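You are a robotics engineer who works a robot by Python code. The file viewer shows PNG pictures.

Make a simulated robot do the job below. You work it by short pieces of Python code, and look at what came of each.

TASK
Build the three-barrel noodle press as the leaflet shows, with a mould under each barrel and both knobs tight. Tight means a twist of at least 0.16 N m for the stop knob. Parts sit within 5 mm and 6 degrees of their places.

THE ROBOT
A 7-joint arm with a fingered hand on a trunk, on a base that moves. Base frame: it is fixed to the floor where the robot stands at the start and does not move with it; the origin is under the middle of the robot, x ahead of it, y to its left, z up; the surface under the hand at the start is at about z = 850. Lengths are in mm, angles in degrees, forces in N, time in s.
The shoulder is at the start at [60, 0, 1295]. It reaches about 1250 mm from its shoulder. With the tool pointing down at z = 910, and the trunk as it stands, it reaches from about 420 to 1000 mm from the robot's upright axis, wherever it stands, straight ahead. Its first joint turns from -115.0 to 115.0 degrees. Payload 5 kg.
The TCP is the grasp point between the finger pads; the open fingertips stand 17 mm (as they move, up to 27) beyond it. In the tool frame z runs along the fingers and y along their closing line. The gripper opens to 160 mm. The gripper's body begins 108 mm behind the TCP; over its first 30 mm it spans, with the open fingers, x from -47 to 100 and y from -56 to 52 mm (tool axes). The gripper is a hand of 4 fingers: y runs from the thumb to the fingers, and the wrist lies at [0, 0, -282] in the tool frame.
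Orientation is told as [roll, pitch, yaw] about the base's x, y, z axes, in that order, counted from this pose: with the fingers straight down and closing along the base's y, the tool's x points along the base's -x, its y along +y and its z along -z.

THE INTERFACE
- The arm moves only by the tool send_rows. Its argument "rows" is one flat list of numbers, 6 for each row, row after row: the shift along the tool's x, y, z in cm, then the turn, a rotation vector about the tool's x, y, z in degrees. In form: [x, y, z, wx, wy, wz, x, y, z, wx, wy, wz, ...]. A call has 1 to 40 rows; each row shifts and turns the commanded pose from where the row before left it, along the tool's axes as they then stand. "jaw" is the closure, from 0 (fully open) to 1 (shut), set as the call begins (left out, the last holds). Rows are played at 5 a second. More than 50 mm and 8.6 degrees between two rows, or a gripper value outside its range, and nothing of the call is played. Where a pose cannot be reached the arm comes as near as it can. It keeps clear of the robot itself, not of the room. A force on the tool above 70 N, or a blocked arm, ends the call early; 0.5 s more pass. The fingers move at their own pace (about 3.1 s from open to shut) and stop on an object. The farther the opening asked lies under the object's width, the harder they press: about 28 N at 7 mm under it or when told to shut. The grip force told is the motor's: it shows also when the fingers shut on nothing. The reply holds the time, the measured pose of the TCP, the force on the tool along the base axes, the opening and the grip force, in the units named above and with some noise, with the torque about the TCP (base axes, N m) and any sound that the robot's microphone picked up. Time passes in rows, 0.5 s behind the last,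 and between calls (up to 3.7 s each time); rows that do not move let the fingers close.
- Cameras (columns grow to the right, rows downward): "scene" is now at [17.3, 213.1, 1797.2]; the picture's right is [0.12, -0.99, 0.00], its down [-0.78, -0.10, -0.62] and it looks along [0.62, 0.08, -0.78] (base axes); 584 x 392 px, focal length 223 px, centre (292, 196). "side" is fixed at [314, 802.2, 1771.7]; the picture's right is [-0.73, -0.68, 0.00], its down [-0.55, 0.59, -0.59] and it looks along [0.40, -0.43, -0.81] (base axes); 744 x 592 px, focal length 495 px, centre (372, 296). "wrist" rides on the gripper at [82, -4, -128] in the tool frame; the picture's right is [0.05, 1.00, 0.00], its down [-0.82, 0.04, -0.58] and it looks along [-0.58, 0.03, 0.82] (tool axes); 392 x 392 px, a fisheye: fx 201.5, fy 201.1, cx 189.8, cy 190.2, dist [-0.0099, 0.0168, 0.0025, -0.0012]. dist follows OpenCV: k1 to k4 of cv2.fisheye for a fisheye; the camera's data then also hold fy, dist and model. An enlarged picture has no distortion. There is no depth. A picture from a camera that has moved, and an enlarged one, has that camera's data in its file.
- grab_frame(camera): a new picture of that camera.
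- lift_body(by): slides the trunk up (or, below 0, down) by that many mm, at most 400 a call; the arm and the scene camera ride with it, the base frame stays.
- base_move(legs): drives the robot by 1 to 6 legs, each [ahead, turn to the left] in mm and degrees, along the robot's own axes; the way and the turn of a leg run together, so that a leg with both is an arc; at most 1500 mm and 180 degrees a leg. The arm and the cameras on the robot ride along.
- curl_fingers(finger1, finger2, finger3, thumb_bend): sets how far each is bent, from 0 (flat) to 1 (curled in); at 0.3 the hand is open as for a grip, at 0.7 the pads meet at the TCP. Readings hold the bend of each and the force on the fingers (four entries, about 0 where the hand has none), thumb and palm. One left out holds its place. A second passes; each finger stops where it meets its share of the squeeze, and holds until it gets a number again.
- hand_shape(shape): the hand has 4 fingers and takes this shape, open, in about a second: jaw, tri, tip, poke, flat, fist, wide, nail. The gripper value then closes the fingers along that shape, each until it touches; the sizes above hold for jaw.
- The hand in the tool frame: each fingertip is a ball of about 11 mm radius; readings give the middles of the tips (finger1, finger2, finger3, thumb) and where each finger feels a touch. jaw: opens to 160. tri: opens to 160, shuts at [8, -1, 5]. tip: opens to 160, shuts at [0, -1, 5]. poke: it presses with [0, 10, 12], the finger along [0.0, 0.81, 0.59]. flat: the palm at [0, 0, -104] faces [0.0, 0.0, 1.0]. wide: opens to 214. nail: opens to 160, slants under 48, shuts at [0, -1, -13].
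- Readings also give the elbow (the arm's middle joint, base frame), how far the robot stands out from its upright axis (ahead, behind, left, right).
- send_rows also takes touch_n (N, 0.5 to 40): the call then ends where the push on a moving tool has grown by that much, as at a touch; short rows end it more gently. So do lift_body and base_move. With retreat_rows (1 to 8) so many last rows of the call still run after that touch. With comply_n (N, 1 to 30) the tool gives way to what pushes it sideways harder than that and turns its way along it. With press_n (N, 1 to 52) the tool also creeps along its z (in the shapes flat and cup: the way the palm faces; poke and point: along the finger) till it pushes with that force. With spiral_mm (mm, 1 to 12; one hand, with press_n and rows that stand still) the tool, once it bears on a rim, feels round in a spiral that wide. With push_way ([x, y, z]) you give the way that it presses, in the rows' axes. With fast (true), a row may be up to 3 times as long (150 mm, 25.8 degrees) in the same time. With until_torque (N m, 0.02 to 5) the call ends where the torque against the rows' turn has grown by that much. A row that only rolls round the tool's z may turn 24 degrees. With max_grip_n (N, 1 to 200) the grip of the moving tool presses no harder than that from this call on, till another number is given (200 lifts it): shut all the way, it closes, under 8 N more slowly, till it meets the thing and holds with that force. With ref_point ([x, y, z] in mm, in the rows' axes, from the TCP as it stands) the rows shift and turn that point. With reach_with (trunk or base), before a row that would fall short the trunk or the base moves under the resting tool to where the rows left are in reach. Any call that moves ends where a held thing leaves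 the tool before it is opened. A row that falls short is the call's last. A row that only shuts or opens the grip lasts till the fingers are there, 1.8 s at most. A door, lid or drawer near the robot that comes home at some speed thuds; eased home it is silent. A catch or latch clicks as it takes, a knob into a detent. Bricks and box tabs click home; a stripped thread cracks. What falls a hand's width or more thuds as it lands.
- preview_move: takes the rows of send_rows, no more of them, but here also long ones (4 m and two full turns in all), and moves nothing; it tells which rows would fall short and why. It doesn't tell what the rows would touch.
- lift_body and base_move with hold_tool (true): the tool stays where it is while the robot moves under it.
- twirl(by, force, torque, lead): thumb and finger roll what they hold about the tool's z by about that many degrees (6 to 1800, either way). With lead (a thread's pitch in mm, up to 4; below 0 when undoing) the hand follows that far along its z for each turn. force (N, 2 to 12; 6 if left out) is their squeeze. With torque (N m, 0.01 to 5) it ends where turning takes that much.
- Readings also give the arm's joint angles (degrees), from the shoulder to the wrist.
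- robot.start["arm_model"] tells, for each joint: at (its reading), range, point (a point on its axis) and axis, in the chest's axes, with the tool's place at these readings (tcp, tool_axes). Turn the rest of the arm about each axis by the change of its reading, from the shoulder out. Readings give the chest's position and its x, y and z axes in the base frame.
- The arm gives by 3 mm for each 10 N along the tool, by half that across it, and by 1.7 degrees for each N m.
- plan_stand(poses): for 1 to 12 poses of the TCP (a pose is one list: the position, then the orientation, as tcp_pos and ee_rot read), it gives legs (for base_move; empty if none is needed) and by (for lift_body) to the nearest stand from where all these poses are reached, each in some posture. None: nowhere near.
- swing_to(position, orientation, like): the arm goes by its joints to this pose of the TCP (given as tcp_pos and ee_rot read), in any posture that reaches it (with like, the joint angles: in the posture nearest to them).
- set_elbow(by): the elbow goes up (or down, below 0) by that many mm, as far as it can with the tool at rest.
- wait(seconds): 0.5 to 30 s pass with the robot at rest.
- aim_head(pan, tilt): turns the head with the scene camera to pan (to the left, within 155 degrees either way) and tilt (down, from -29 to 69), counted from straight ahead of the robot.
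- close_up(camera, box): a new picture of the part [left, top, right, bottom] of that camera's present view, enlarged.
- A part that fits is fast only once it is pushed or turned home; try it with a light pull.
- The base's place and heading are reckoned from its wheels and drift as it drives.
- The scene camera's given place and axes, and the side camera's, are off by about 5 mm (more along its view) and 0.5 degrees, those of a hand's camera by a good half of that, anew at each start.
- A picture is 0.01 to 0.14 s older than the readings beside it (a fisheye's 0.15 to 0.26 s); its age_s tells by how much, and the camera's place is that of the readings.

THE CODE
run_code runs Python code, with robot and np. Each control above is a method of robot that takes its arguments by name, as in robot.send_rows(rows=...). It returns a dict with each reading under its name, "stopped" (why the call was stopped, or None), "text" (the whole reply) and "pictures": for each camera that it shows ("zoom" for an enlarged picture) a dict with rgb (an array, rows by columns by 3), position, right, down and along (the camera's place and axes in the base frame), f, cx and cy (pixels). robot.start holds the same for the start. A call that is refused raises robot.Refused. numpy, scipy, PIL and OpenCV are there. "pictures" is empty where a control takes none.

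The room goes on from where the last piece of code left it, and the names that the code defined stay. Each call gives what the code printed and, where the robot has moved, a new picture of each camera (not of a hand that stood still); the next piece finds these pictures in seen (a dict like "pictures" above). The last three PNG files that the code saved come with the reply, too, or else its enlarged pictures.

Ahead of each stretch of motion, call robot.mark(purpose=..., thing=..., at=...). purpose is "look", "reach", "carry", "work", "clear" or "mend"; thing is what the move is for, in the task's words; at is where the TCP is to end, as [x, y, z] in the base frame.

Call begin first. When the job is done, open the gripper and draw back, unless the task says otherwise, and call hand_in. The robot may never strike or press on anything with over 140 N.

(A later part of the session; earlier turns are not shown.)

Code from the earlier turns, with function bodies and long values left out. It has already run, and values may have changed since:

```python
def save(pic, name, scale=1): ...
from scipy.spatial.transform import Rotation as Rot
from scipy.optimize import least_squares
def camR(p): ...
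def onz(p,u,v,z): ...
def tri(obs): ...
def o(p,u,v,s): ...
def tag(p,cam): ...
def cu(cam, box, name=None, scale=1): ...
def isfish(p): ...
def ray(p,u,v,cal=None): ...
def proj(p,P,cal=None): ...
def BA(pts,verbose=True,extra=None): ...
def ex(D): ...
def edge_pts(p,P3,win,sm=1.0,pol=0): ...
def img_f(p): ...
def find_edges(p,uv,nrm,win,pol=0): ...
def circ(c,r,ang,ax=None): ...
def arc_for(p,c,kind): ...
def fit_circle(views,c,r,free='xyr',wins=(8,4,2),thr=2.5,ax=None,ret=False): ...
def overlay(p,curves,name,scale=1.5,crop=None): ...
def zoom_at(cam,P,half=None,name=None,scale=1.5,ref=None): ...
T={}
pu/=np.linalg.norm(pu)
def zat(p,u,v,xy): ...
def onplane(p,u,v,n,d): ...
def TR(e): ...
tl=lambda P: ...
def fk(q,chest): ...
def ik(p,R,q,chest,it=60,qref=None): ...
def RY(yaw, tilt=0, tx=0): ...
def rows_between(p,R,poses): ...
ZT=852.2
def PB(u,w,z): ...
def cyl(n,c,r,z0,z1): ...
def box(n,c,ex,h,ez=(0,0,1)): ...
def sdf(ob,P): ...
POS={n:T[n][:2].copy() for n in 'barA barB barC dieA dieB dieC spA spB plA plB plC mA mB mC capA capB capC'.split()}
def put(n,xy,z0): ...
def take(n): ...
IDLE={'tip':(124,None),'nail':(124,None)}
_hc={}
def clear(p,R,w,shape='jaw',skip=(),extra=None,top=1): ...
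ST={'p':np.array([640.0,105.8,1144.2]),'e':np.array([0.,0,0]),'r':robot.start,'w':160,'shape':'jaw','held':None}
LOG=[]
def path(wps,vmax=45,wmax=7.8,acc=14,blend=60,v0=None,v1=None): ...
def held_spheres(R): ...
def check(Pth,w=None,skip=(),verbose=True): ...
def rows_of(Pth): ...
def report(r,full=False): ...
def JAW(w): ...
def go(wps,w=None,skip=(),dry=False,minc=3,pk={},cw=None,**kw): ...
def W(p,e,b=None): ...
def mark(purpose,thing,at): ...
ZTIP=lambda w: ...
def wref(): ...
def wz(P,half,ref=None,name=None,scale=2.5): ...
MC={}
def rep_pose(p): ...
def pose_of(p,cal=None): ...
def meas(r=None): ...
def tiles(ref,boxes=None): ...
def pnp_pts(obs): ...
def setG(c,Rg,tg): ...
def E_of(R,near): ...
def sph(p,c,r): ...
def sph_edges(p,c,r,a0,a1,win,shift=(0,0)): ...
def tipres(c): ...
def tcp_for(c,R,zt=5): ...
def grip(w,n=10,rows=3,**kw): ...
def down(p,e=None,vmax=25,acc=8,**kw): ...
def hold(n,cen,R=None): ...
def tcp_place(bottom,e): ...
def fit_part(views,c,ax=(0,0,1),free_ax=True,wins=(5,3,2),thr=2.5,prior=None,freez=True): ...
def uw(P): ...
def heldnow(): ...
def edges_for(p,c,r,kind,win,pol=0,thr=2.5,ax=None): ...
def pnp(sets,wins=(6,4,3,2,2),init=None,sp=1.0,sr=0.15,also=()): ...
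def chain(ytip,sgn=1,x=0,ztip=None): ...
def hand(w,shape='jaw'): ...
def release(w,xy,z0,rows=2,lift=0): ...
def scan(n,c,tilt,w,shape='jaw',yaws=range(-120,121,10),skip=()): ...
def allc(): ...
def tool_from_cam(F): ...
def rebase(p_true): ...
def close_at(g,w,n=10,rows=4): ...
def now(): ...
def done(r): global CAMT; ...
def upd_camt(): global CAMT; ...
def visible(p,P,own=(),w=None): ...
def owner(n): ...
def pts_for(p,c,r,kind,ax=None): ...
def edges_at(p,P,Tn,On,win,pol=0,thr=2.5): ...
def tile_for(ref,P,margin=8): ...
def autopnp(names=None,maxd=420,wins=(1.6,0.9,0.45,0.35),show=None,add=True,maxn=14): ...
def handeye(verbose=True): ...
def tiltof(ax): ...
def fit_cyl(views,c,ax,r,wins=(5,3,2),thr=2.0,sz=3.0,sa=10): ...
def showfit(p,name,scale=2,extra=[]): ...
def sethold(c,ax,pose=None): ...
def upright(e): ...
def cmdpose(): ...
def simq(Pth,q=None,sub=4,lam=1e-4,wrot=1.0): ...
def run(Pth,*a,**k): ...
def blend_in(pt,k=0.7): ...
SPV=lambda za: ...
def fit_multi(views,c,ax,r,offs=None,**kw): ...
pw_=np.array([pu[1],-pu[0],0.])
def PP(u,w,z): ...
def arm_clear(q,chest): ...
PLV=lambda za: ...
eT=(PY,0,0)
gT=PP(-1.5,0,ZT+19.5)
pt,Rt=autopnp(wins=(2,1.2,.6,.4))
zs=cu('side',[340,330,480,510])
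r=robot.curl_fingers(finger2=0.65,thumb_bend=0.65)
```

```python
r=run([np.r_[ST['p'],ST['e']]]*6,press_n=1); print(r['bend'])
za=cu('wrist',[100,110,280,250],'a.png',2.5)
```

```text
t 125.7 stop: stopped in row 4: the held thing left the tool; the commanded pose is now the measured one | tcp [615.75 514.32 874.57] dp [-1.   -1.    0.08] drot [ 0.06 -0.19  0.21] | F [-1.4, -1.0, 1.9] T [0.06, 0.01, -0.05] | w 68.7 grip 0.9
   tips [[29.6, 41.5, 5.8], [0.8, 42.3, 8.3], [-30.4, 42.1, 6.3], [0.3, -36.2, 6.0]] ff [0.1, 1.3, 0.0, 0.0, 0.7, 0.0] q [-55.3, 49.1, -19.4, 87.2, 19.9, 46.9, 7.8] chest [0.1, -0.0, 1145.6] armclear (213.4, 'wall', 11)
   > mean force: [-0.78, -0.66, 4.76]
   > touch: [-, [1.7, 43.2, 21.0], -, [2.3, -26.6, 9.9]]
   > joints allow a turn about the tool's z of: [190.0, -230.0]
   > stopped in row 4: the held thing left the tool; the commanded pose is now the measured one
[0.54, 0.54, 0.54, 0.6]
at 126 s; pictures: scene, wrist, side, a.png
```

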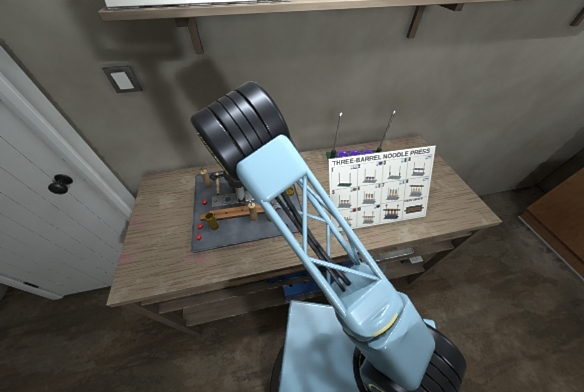

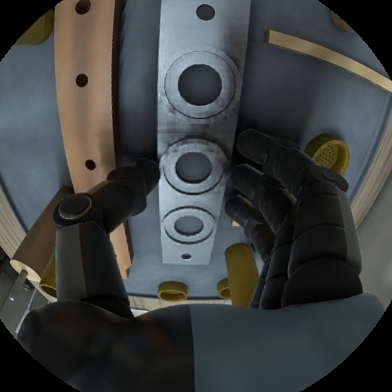

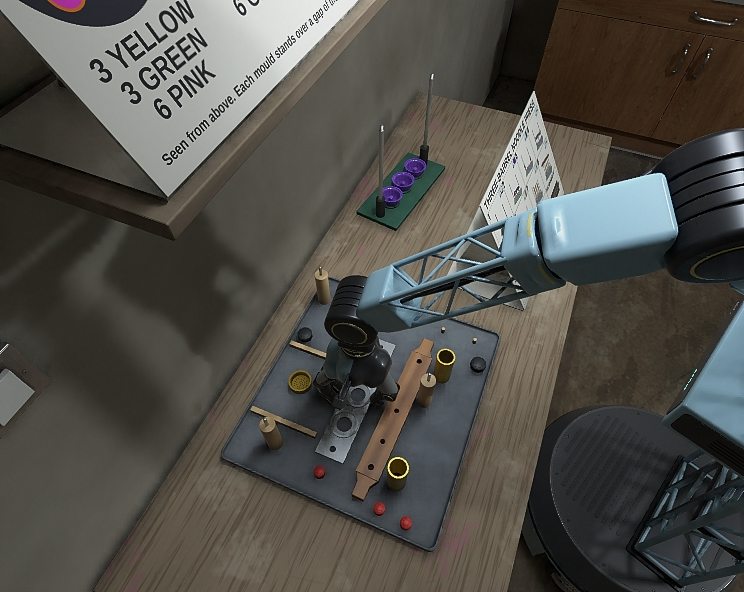

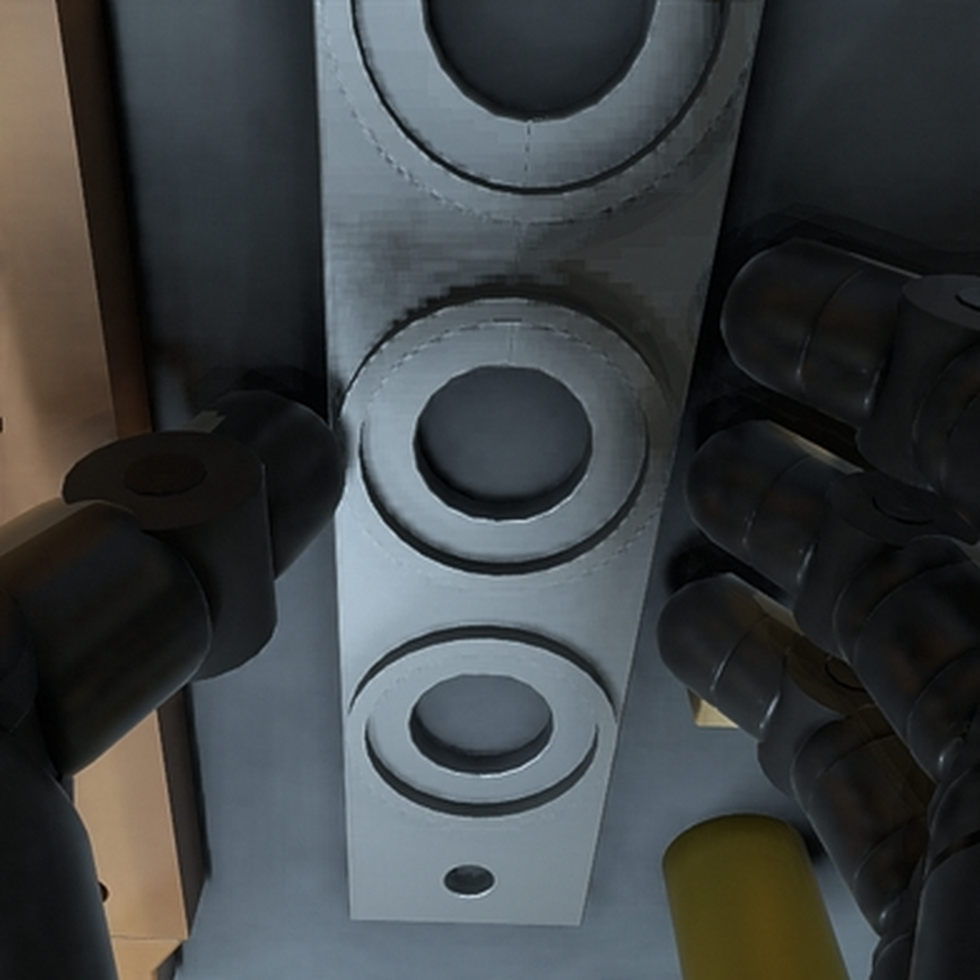

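```python
r=run([np.r_[ST['p']+[0,0,0.5],ST['e']]],quiet=True)
r=robot.curl_fingers(finger2=0.66,thumb_bend=0.66); done(r); report(r); print(r['bend'])
za=cu('wrist',[100,110,280,250],'a.png',2.5)
```

```text
t 127.7 stop: None | tcp [616.25 513.12 876.57] dp [-0.5  -2.2   1.57] drot [ 0.06 -0.19  0.21] | F [-1.2, -0.8, 5.6] T [-0.04, -0.02, -0.05] | w 50.2 grip 7.6
   tips [[29.6, 41.5, 5.8], [-0.9, 43.7, 8.6], [-30.0, 42.3, 7.2], [1.3, -15.5, 2.6]] ff [0.1, 4.8, 0.1, 0.0, 9.6, 0.0] q [-55.3, 48.9, -19.4, 87.1, 19.8, 47.2, 7.9] chest [-0.0, -0.2, 1145.7] armclear (213.2, 'wall', 11)
   > mean force: [-0.88, -0.9, 4.52]
   > touch: [-, [2.2, 38.7, 14.1], -, [2.4, -15.9, 15.6]]
[0.54, 0.53, 0.54, 0.67]
at 128 s; pictures: scene, wrist, side, a.png
```

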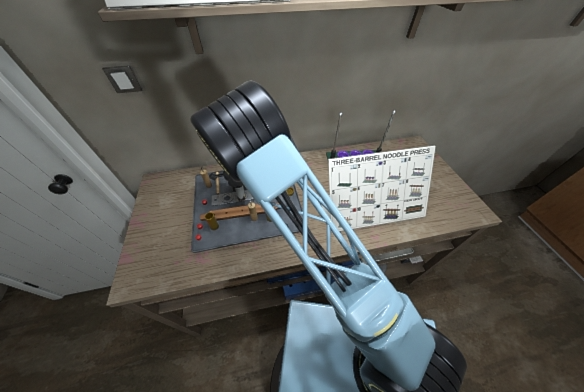

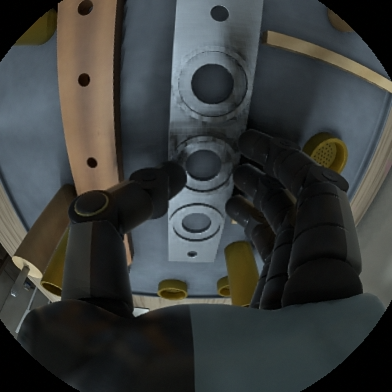

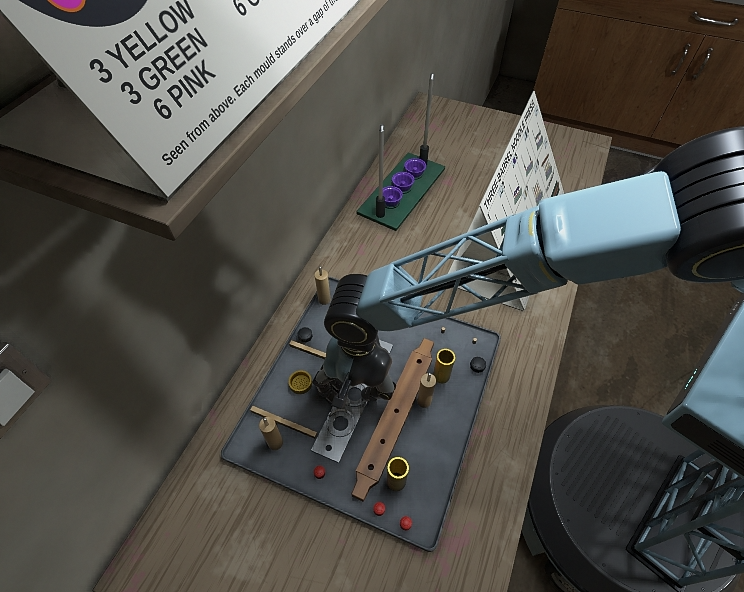

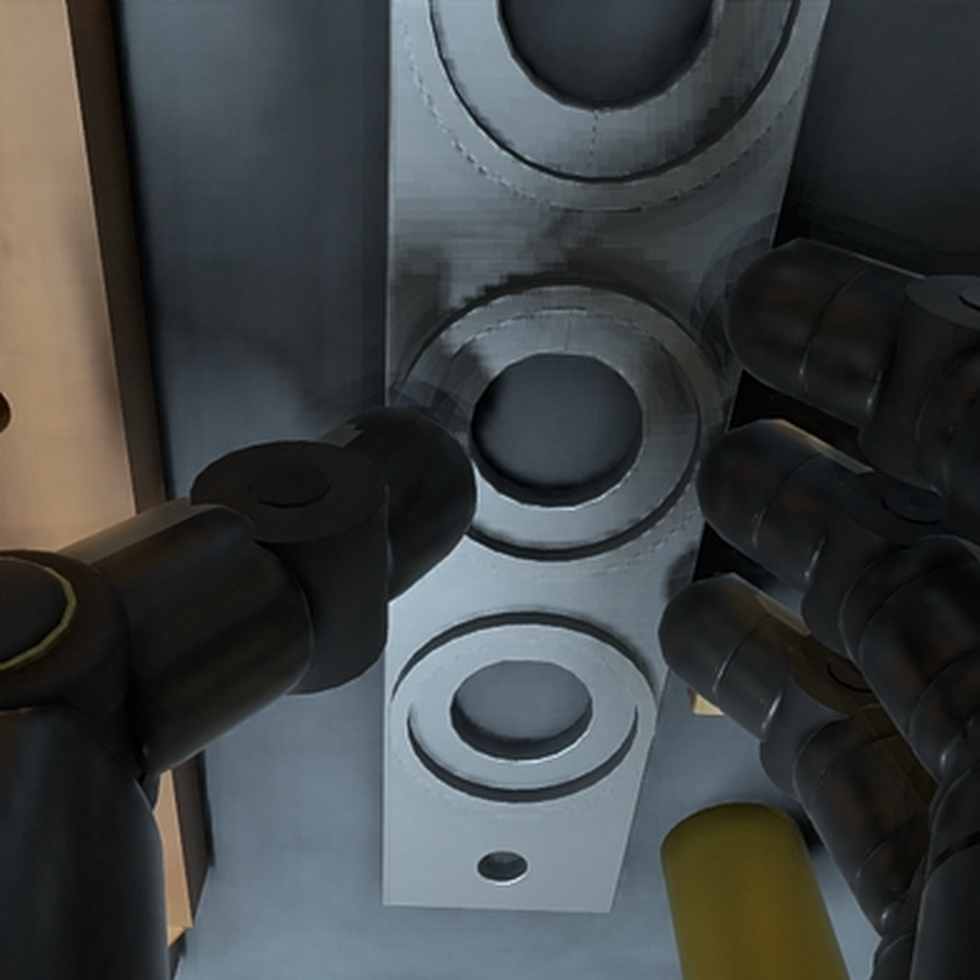

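```python
mark('mend','plate',ST['p']+pw_*8)
r=robot.curl_fingers(finger2=0.53,thumb_bend=0.555); done(r); report(r); print(r['bend'])
def fit_rigid(pics,feats,c0,R0_,wins=(8,5,3,2),sig=(5,5,5,3,3,3),thr=2.0,own=None):
    """feats: list of (local centre, r, kind[,pol]); pose (c,R) fitted"""
    x=np.zeros(6)
    def pose(x): return c0+x[:3],Rot.from_rotvec(np.radians(x[3:])).as_matrix()@R0_
    for win in wins:
        c,R=pose(x); E=[]
        for p,idx in pics:
            for i in idx:
                ft=feats[i]; P,Tn,On=pts_for(p,c+R@ft[0],ft[1],ft[2],R[:,2])
                if own is not None:
                    m=visible(p,P,own)
                    if m.sum()<6: continue
                    P,Tn,On=P[m],Tn[m],On[m]
                P,n,e=edges_at(p,P,Tn,On,win,ft[3] if len(ft)>3 else 0,thr)
                if len(P): E.append((p,(P-c)@R,n,e))
        def f(x):
            c,R=pose(x); return np.concatenate([((proj(p,L@R.T+c)-e)*n).sum(1) for p,L,n,e in E])
        def g(x):
            r_=f(x); return np.r_[np.sign(r_)*np.sqrt(np.log1p((r_/.6)**2))*.6,x/np.array(sig)]
        s=least_squares(g,x); x=s.x
    res=f(x); c,R=pose(x); ST['fitpts']=[(p,L@R.T+c) for p,L,n,e in E]
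    print('rigid',c,'adj',x,'yaw',round(np.degrees(np.arctan2(R[1,0],R[0,0])),2),'pitch,roll',np.degrees(R[2,:2]),'med',np.median(abs(res)).round(2),(abs(res)<1).sum(),len(res),'sd',np.sqrt(np.diag(np.linalg.inv(s.jac.T@s.jac))))
    return c,R
PLF=[(np.array([u,0,0.]),r_,'all') for u,r_ in ((118.4,6.08),(66.2,15.05),(0,15.05),(-66.2,15.05),(-118.4,6.08))]
def Rxy(u): u=np.array([u[0],u[1],0.]); u/=np.linalg.norm(u); return np.array([u,[-u[1],u[0],0],[0,0,1]]).T
for k in list(MC):
    if k.startswith('plate'): MC.pop(k)
za=cu('wrist',[130,120,280,270],'a.png',2); zb=cu('wrist',[150,0,280,130],'b.png',2); zs=zoom_at('side',PP(90,8,858),half=40,name='c.png')
```

```text
t 129.0 stop: None | tcp [616.66 514.42 875.17] dp [-0.1  -0.9   0.17] drot [ 0.06 -0.19  0.21] | F [0.4, 0.3, 0.9] T [0.03, -0.07, -0.03] | w 71.1 grip 0.8
   tips [[29.6, 41.5, 5.8], [0.2, 46.0, 7.2], [-30.0, 42.3, 7.2], [-0.2, -38.0, 2.2]] ff [0.8, 0.4, 0.5, 0.0, 0.1, 0.0] q [-55.3, 49.0, -19.4, 87.1, 19.8, 47.0, 7.9] chest [0.2, -0.0, 1145.7] armclear (212.9, 'wall', 11)
   > mean force: [0.5, -0.11, 2.31]
   > touch: [[30.2, 39.8, 15.9], [1.9, 38.5, 11.7], [-29.5, 38.8, 16.3], -]
[0.54, 0.52, 0.54, 0.55]
at 129 s; pictures: scene, wrist, side, a.png, b.png, c.png
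```

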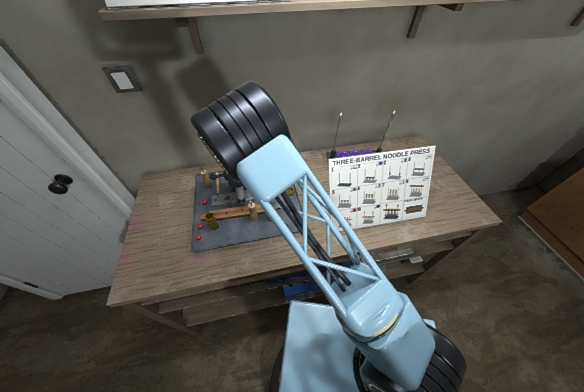

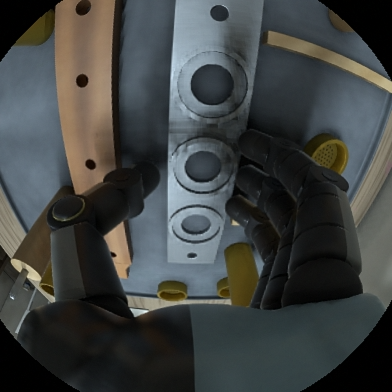

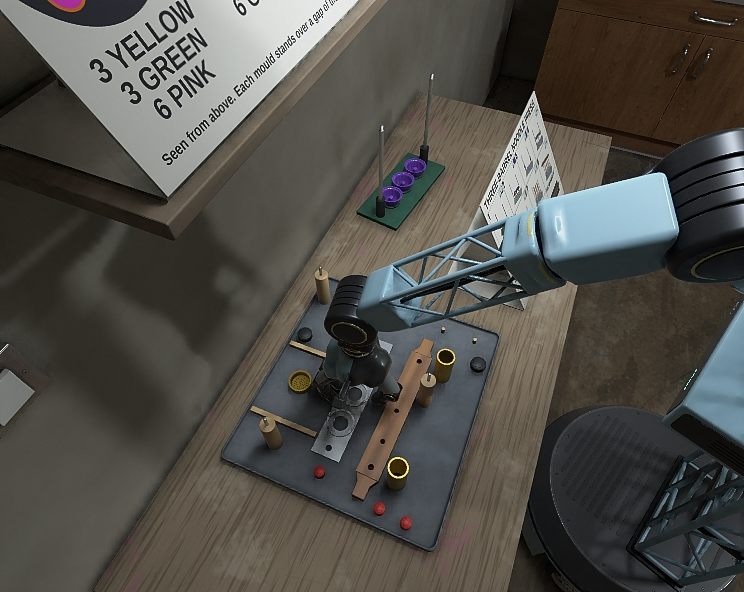

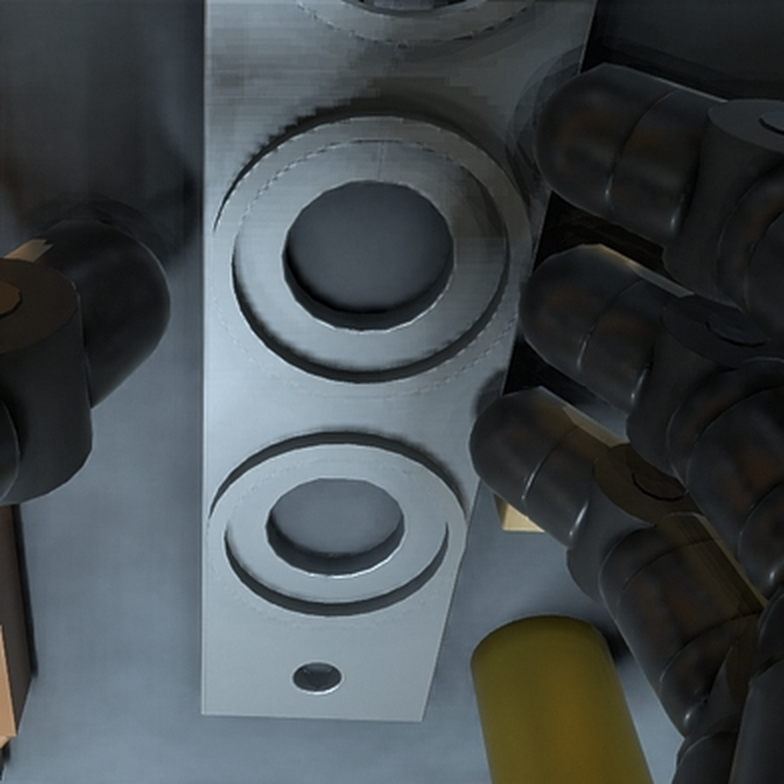

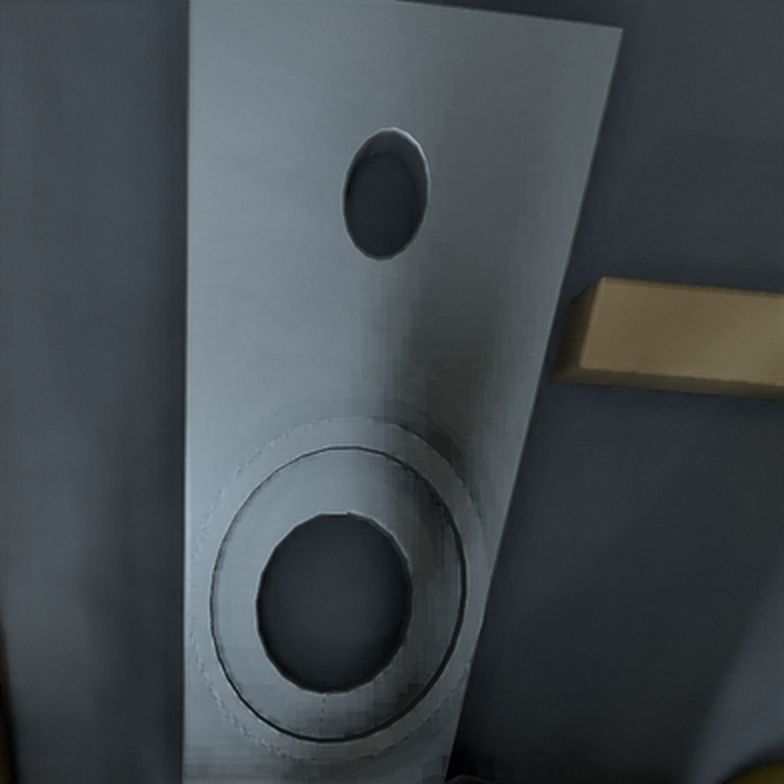

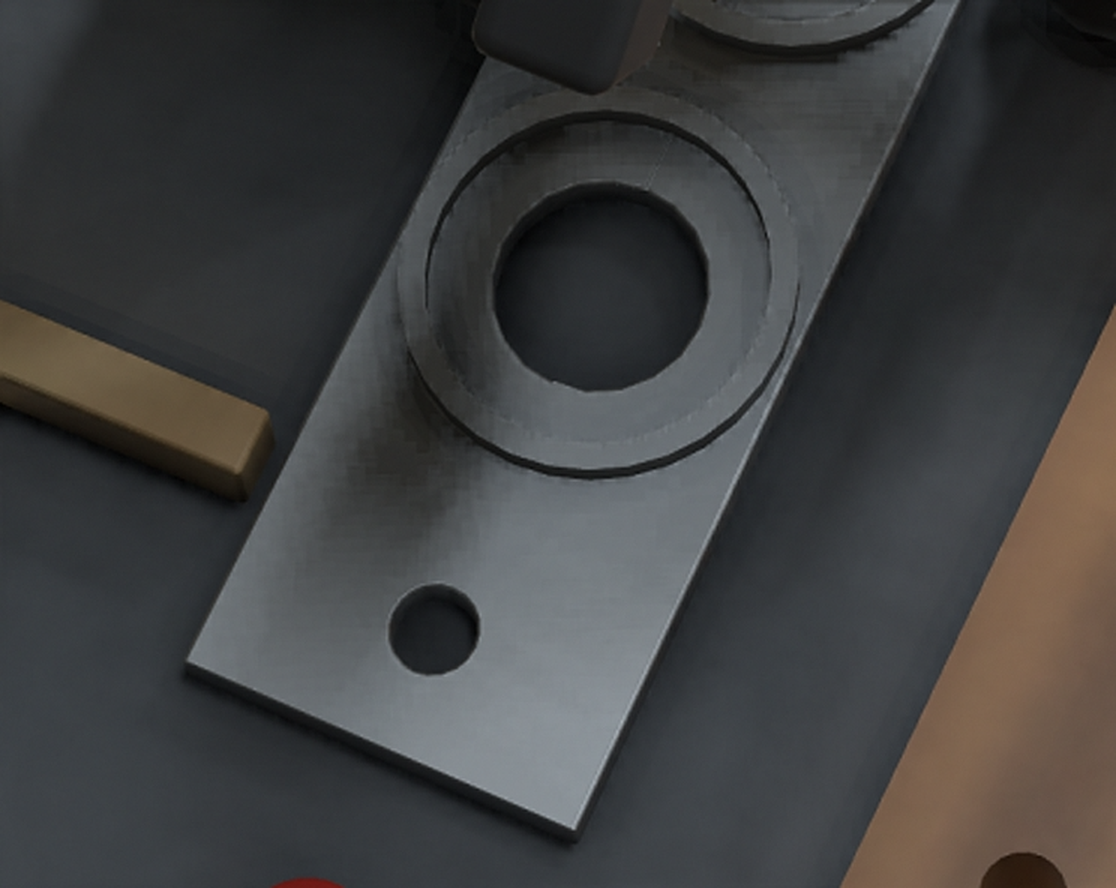

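```python
zs3=zoom_at('side',PP(90,8,858),half=62)
cP,RP=fit_rigid([(zs3,[0,1])],PLF,PP(0,12,858.05),Rxy(pu),wins=(10,6,3,2),sig=(5,5,.01,.01,.01,2))
pn,Rn=now()
cPw,RPw=fit_rigid([(za,[2,3,4]),(zb,[0,1])],PLF,cP,RP,wins=(10,6,3,2)); print('in tool',(cPw-pn)@Rn)
pu2=RP[:,0]; pw2=-RP[:,1]; PY2=np.degrees(np.arctan2(pu2[1],pu2[0]))-180; print(PY2)
box('plate',np.r_[cP[:2],ZT+5],pu2,[135,28.6,5.1])
zs4=cu('side',[340,330,480,510])
BRF=[(np.array([u,0,0.]),r_,'all') for u,r_ in ((118.4,5.72),(66.2,4.91),(0,4.91),(-118.4,5.72))]
h_=[onz(zs4,u/1.5,v/1.5,868.45) for u,v in ((366,677),(603,154))]
cB,RB=fit_rigid([(zs4,[0,1,2,3])],BRF,(h_[0]+h_[1])/2,Rxy(h_[0]-h_[1]),wins=(4,2),sig=(5,5,.01,.01,.01,2))
box('beam',np.r_[cB[:2],ZT+8.1],RB[:,0],[135,22,8.1]); box('beamh',np.r_[cB[:2],ZT+8.1],RB[:,0],[175,12,8.1])
rebase(cP-Rn@((cPw-pn)@Rn))
eT=(PY2,0,0.3); gT=np.r_[cP[:2],ZT+19.6]-pu2*1.0; print(gT-ST['p'])
mark('mend','plate',gT)
r=run(path([W(ST['p']+pw2*5+[0,0,8],ST['e'],4),W(gT+[0,0,30],eT)],vmax=14,acc=8),quiet=True)
r=robot.hand_shape(shape='tip'); ST['shape']='tip'; ST['w']=160; done(r); report(r)
r=run([np.r_[ST['p'],ST['e']]]*7+list(path([W(gT+[0,0,9],eT)],vmax=8,acc=5,v1=3)),w=65,still=1)
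```

```text
rigid [627.05 520.08 858.05] adj [-1.13  0.94 -0.   -0.    0.   -0.62] yaw 109.6 pitch,roll [0. 0.] med 0.13 178 180 sd [0.14 0.06 0.01 0.01 0.01 0.08]
rigid [627.38 519.47 857.82] adj [ 0.33 -0.61 -0.23 -0.26  0.98  0.16] yaw 109.76 pitch,roll [0.08 1.01] med 0.2 448 450 sd [0.03 0.03 0.06 0.15 0.41 0.02]
in tool [ 1.6  10.27 17.66]
-70.39909389896103
rigid [539.75 493.6  868.45] adj [-0.04  0.19  0.   -0.   -0.   -0.15] yaw 108.04 pitch,roll [-0.  0.] med 0.11 360 360 sd [0.05 0.05 0.01 0.01 0.01 0.03]
[ 9.46  4.21 -3.86]
t 130.8 stop: None | tcp [618.86 513.61 876.96] dp [-0.11 -3.22 -1.6 ] drot [ 0.06 -0.19  0.21] | F [1.9, 0.8, -1.1] T [0.01, -0.07, 0.0] | w 159.2 grip 0.0
   tips [[29.9, 120.2, -10.6], [-0.1, 88.9, 7.7], [-30.2, 119.9, -10.8], [0.2, -86.8, 5.6]] ff [0.0, 0.0, 0.0, 0.0, 1.4, 0.0] q [-55.1, 49.0, -19.3, 86.7, 19.6, 47.3, 8.0] chest [0.2, 0.1, 1145.8] armclear (210.5, 'wall', 11)
   > touch: [-, -, -, [8.2, -100.0, 14.8]]
t 135.4 stop: None | tcp [627.47 517.48 879.15] dp [ 0.08 -1.66 -1.65] drot [ 0.22 -0.34  0.32] | F [-0.6, 0.5, 0.3] T [-0.02, 0.0, 0.01] | w 65.7 grip 0.1
   tips [[29.7, 122.8, -12.9], [0.1, 43.0, 6.2], [-30.5, 123.6, -14.7], [-0.3, -45.7, 3.3]] ff [0.0, 0.0, 0.0, 0.0, 0.0, 0.0] q [-54.7, 49.7, -19.4, 85.1, 19.6, 48.5, 8.5] chest [0.1, 0.2, 1145.8] armclear (201.6, 'wall', 11)
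   > joints allow a turn about the tool's z of: [190.0, -230.0]
at 135 s; pictures: scene, wrist, side, 386_zoom.png, 388_zoom.png
```

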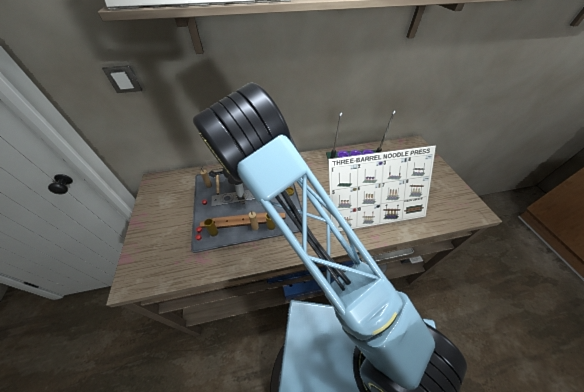

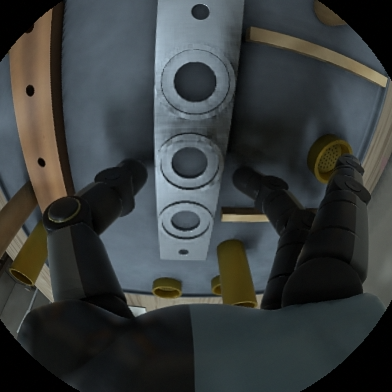

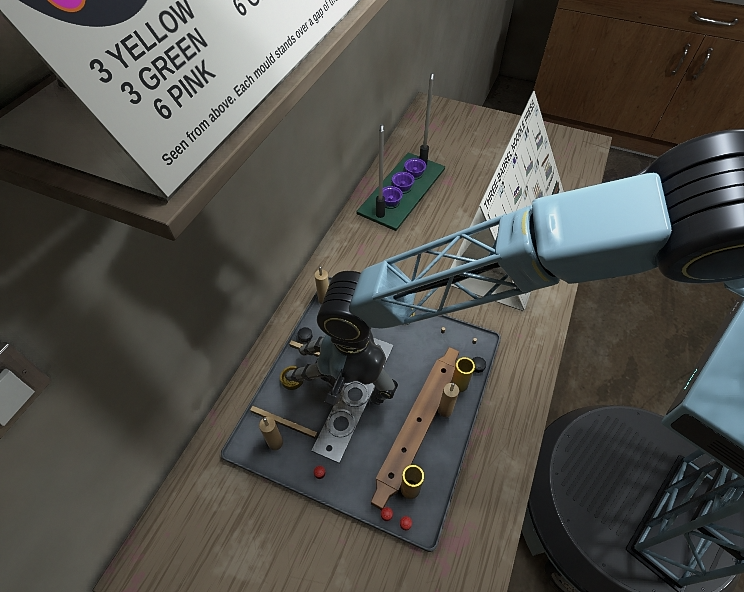

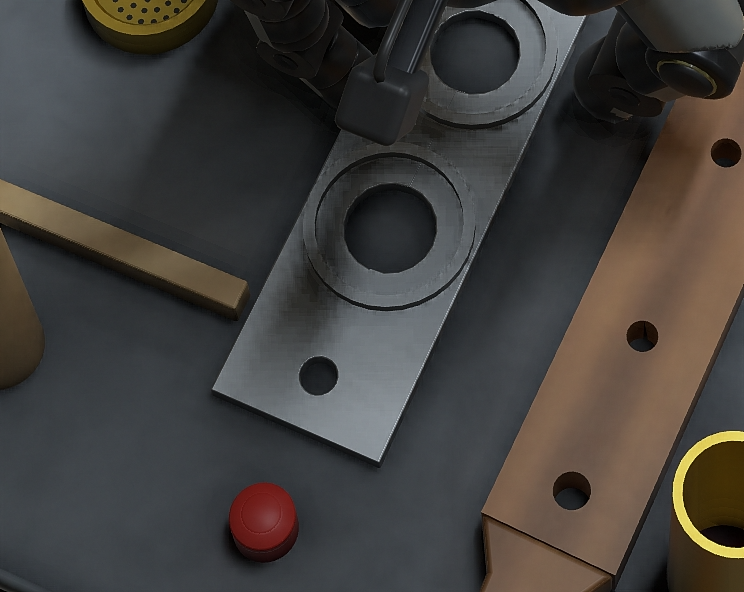

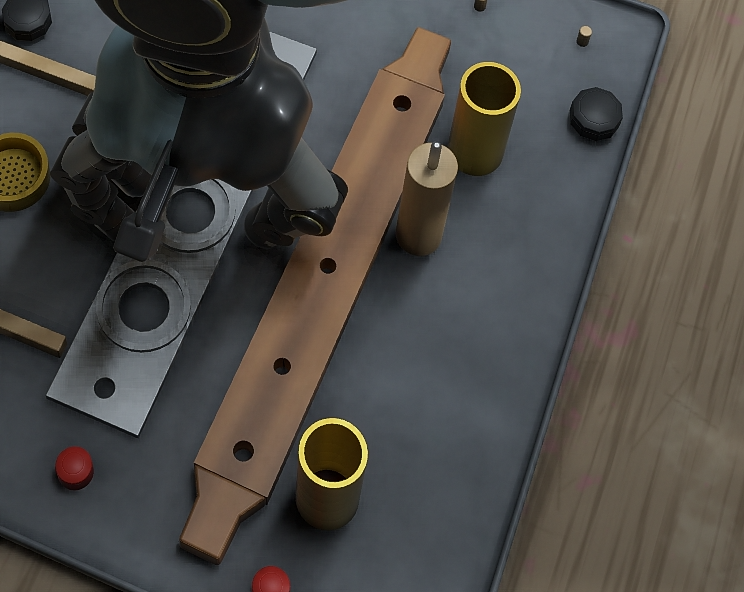

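```python
print([(l[2]['t'],l[2]['stopped']) for l in LOG[-4:]])
_run2=run
def run(Pth,*a,**k):
    r=_run2(Pth,*a,**k)
    if r['stopped'] and not any(x in k for x in('touch_n','until_torque','spiral_mm')): report(r); raise RuntimeError('unexpected stop: '+str(r['stopped']))
    return r
IDLE['tip']=(123.5,-13.5); _hc.clear()
n1=cu('side',[400,335,524,434],'a.png',1.5); n2=cu('side',[345,435,469,534],'b.png',1.5); n3=cu('scene',[185,190,285,257],'c.png',2)
```

```text
[(129.0, None), (129.9, 'stopped in row 3: the held thing left the tool; the commanded pose is now the measured one'), (130.8, None), (135.4, None)]
at 135 s; pictures: a.png, b.png, c.png
```

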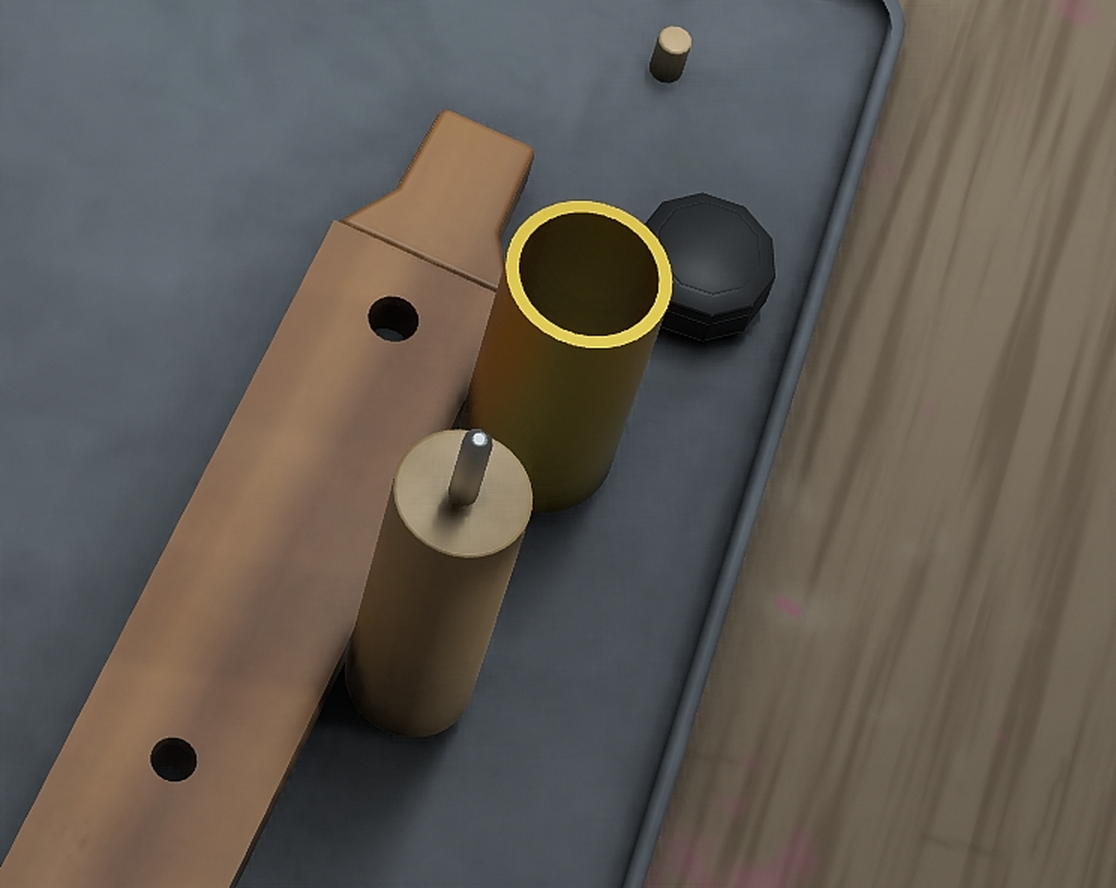

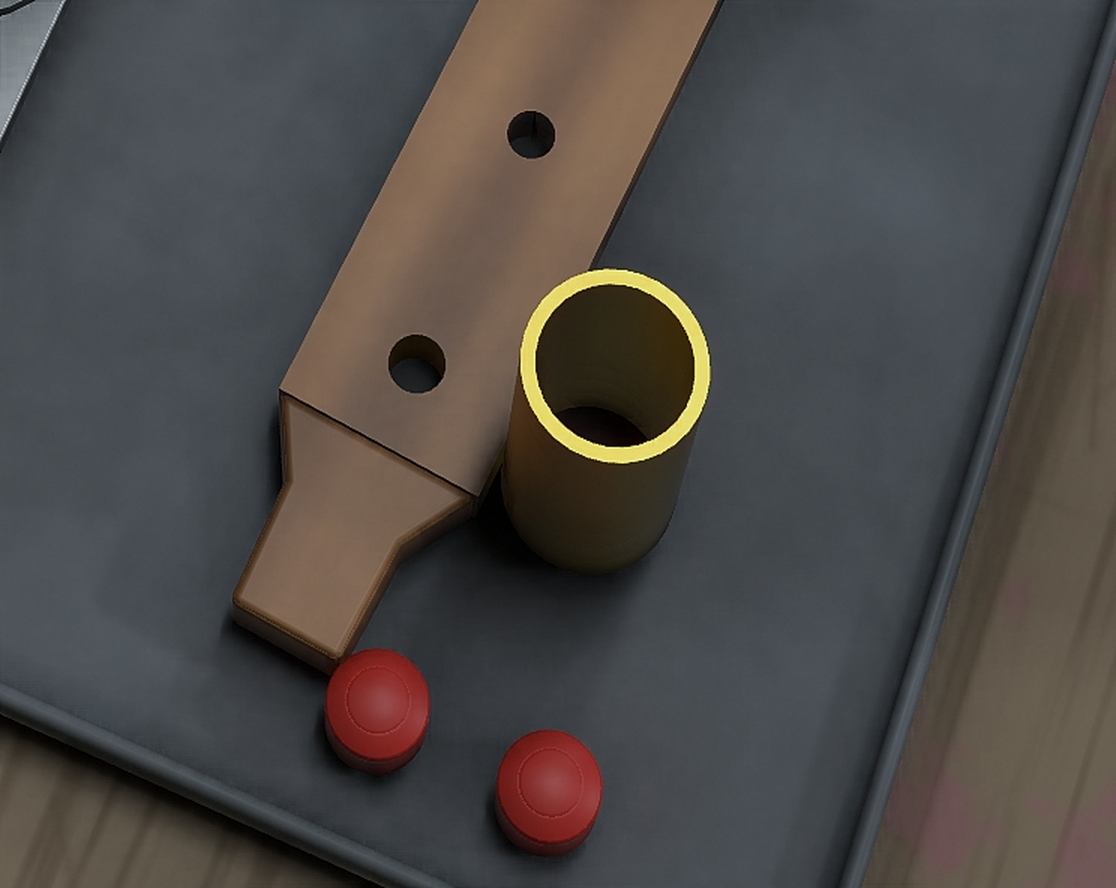

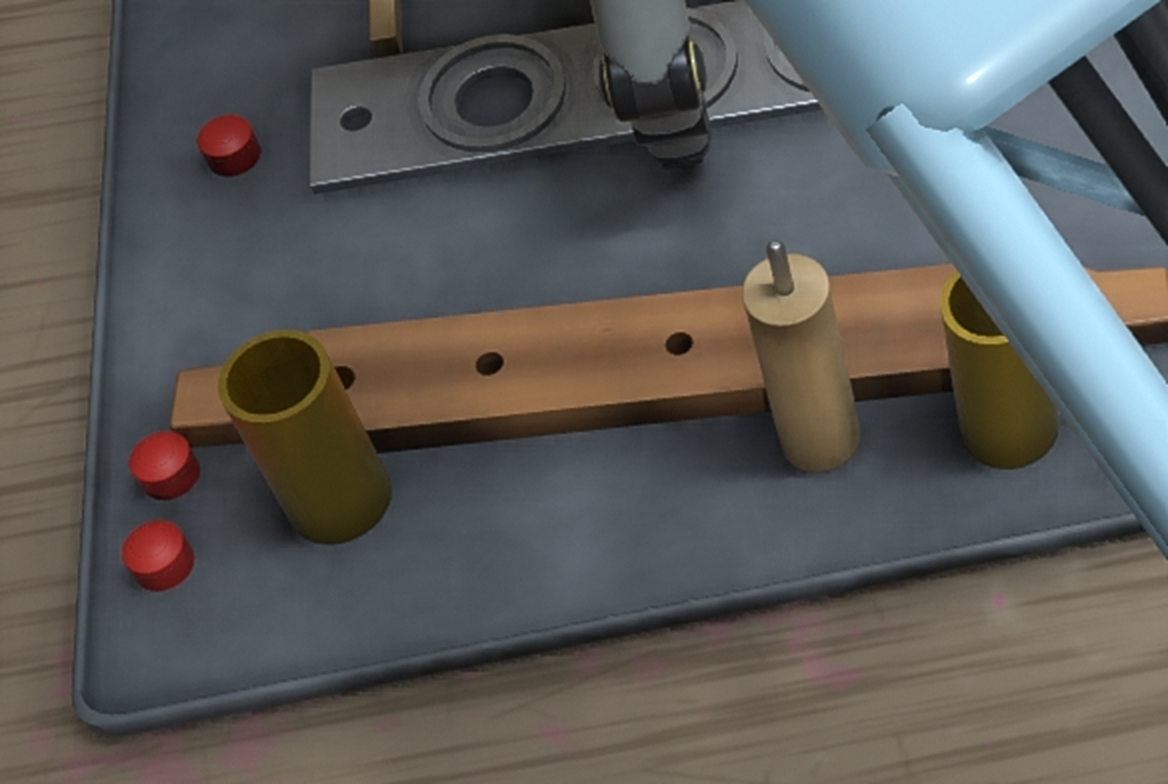

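```python
def setpart(n,xy):
    POS[n]=np.array(xy[:2]); T[n][:2]=xy[:2]; put(n,xy,ZT); k=n[:-1]
    if k=='bar': MC[n+'.i']=(T[n][:3].copy(),14.75,'all'); MC[n+'.o']=(T[n][:3].copy(),17.52,'all'); MC[n+'.s']=(np.r_[xy[:2],872,925],17.52,'sil')
    if k=='pl': MC[n+'.o']=(T[n][:3].copy(),13.96,'all'); MC[n+'.s']=(np.r_[xy[:2],872,940],13.96,'sil')
    if k=='cap': MC[n+'.o']=(T[n][:3].copy(),9.9,'far'); MC[n+'.b']=(np.r_[xy[:2],852.2],10,'near')
n4=zoom_at('side',np.r_[POS['plC'],920],half=50)
for n,p,c0,r_,kind in [('barB',n1,onz(n1,588/1.5,274/1.5,932.5),14.75,'all'),('barC',n2,onz(n2,615/1.5,366/1.5,932.5),14.75,'all'),('plB',n1,onz(n1,463/1.5,493/1.5,946.8),13.96,'all'),('capB',n2,onz(n2,378/1.5,703/1.5,865.35),9.9,'all'),('plC',n4,np.r_[POS['plC'],946.8],13.96,'all')]:
    x,q=fit_circle([(p,kind)],c0,r_,'xy',wins=(5,3,2)); print(n,x,q); setpart(n,x)
h_=[onz(n2,417/1.5,364/1.5,868.45),onz(n1,393/1.5,318/1.5,868.45)]
cB,RB=fit_rigid([(n2,[0,1]),(n1,[2,3])],BRF,(h_[0]+h_[1])/2,Rxy(h_[0]-h_[1]),wins=(4,2),sig=(5,5,.01,.01,.01,2))
box('beam',np.r_[cB[:2],ZT+8.1],RB[:,0],[135,22,8.1]); box('beamh',np.r_[cB[:2],ZT+8.1],RB[:,0],[175,12,8.1])
for i,ft in enumerate(BRF): MC[f'beam.h{i}']=(cB+RB@ft[0],ft[1],'all')
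za=cu('wrist',[130,120,280,270]); zb=cu('wrist',[140,0,270,130]); zs3=zoom_at('side',PP(90,8,858),half=62); pn,Rn=now()
cP,RP=fit_rigid([(zs3,[0,1])],PLF,cP,RP,wins=(6,3,2),sig=(5,5,.01,.01,.01,2))
cPw,RPw=fit_rigid([(za,[2,3,4]),(zb,[0,1])],PLF,cP,RP,wins=(10,6,3,2),sig=(5,5,5,.15,.15,1)); print('in tool',(cPw-pn)@Rn, E_of(Rn,ST['e']))
```

```text
barB [487.51 357.83 932.5   14.75] (0.09, 90, 90)
barC [428.32 582.46 932.5   14.75] (0.08, 90, 90)
plB [473.48 422.72 946.8   13.96] (0.19, 77, 90)
capB [430.04 644.41 865.35   9.9 ] (0.11, 90, 90)
plC [668.9  691.87 946.8   13.96] (0.42, 71, 81)
rigid [496.31 477.89 868.45] adj [-0.11  0.07  0.   -0.   -0.   -0.04] yaw 104.74 pitch,roll [-0.  0.] med 0.08 360 360 sd [0.03 0.02 0.01 0.01 0.01 0.02]
rigid [626.15 519.91 858.05] adj [-0.9  -0.17 -0.    0.    0.    0.09] yaw 109.69 pitch,roll [0. 0.] med 0.13 178 180 sd [0.13 0.06 0.01 0.01 0.01 0.08]
rigid [626.09 519.76 857.75] adj [-0.06 -0.15 -0.3  -0.03  0.05  0.09] yaw 109.78 pitch,roll [-0.01  0.05] med 0.19 446 450 sd [0.03 0.03 0.06 0.06 0.14 0.02]
in tool [ 2.37 -0.9  21.82] [-69.99   0.06  -0.16]
at 135 s; pictures: 401_zoom.png, 402_zoom.png, 404_zoom.png
```

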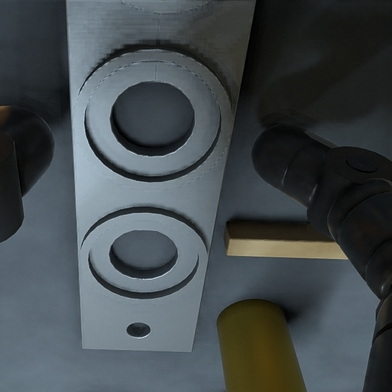

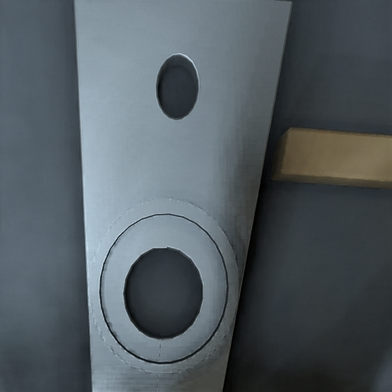

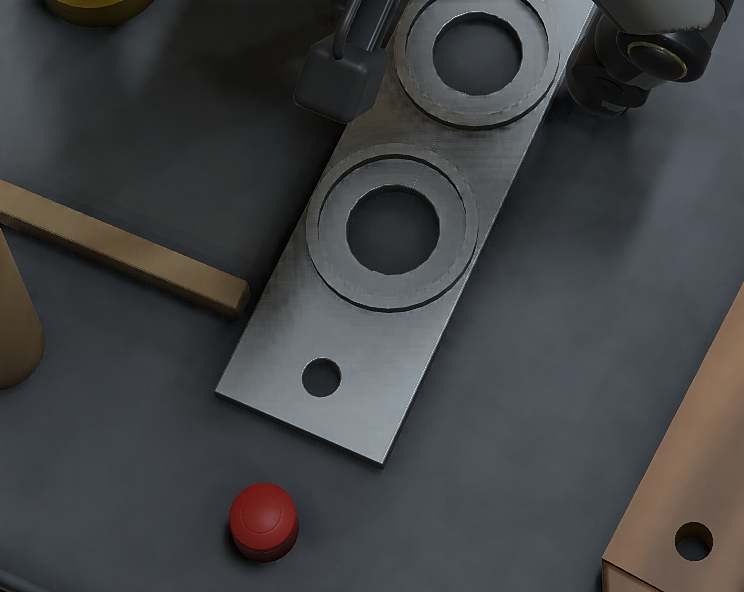

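```python
e=ST['e']+[-0.2,0,-0.3]; d=RY(*e)@[1.5,-0.3,0]; mark('reach','plate',ST['p']+d-[0,0,8])
r=run(path([W(ST['p']+d-[0,0,4],e,1),W(ST['p']+d-[0,0,11],e)],vmax=2.2,acc=2.2),touch_n=2.0)
r=run([np.r_[ST['p'],ST['e']]]*7,w=44,max_grip_n=10,press_n=1.5)
za=cu('wrist',[100,110,280,250],'a.png',2.5)
```

```text
t 137.1 stop: stopped in row 6: the force on the tool changed by as much as was asked; the commanded pose now lies on the row's line, as far along as the tool got | tcp [625.56 517.29 871.45] dp [ 0.08 -1.   -1.  ] drot [ 0.03 -0.09  0.03] | F [-0.8, 0.0, 1.8] T [-0.02, -0.01, -0.01] | w 65.6 grip 0.1
   tips [[29.7, 122.8, -12.9], [0.1, 43.0, 6.2], [-30.5, 123.6, -14.7], [-0.3, -45.7, 3.3]] ff [0.0, 0.6, 0.0, 0.1, 0.9, 0.0] q [-54.7, 50.2, -19.3, 85.1, 19.8, 48.0, 9.0] chest [-0.0, -0.0, 1145.7] armclear (202.0, 'wall', 11)
   > touch: [-, [2.2, 43.1, 18.0], -, [1.4, -50.4, 17.9]]
   > joints allow a turn about the tool's z of: [190.0, -230.0]
   > stopped in row 6: the force on the tool changed by as much as was asked; the commanded pose now lies on the row's line, as far along as the tool got
t 138.8 stop: None | tcp [625.66 517.39 874.45] dp [ 0.08 -1.   -1.  ] drot [ 0.19 -0.25  0.02] | F [0.3, -0.5, 2.3] T [0.03, -0.1, -0.02] | w 48.0 grip 5.2
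   tips [[30.9, 111.3, -3.4], [1.0, 33.6, 6.2], [-30.0, 109.1, -2.7], [-0.3, -36.0, 3.4]] ff [1.1, 3.0, 0.0, 0.1, 3.7, 0.1] q [-54.8, 50.0, -19.3, 85.3, 19.8, 47.7, 8.9] chest [-0.0, -0.1, 1145.7] armclear (203.4, 'wall', 11)
   > mean force: [-0.23, -0.46, 2.2]
   > touch: [[30.0, 110.6, 5.2], [2.2, 25.0, 10.3], -, [1.4, -27.5, 9.8]]
   > joints allow a turn about the tool's z of: [190.0, -230.0]
at 139 s; pictures: scene, wrist, side, a.png
```

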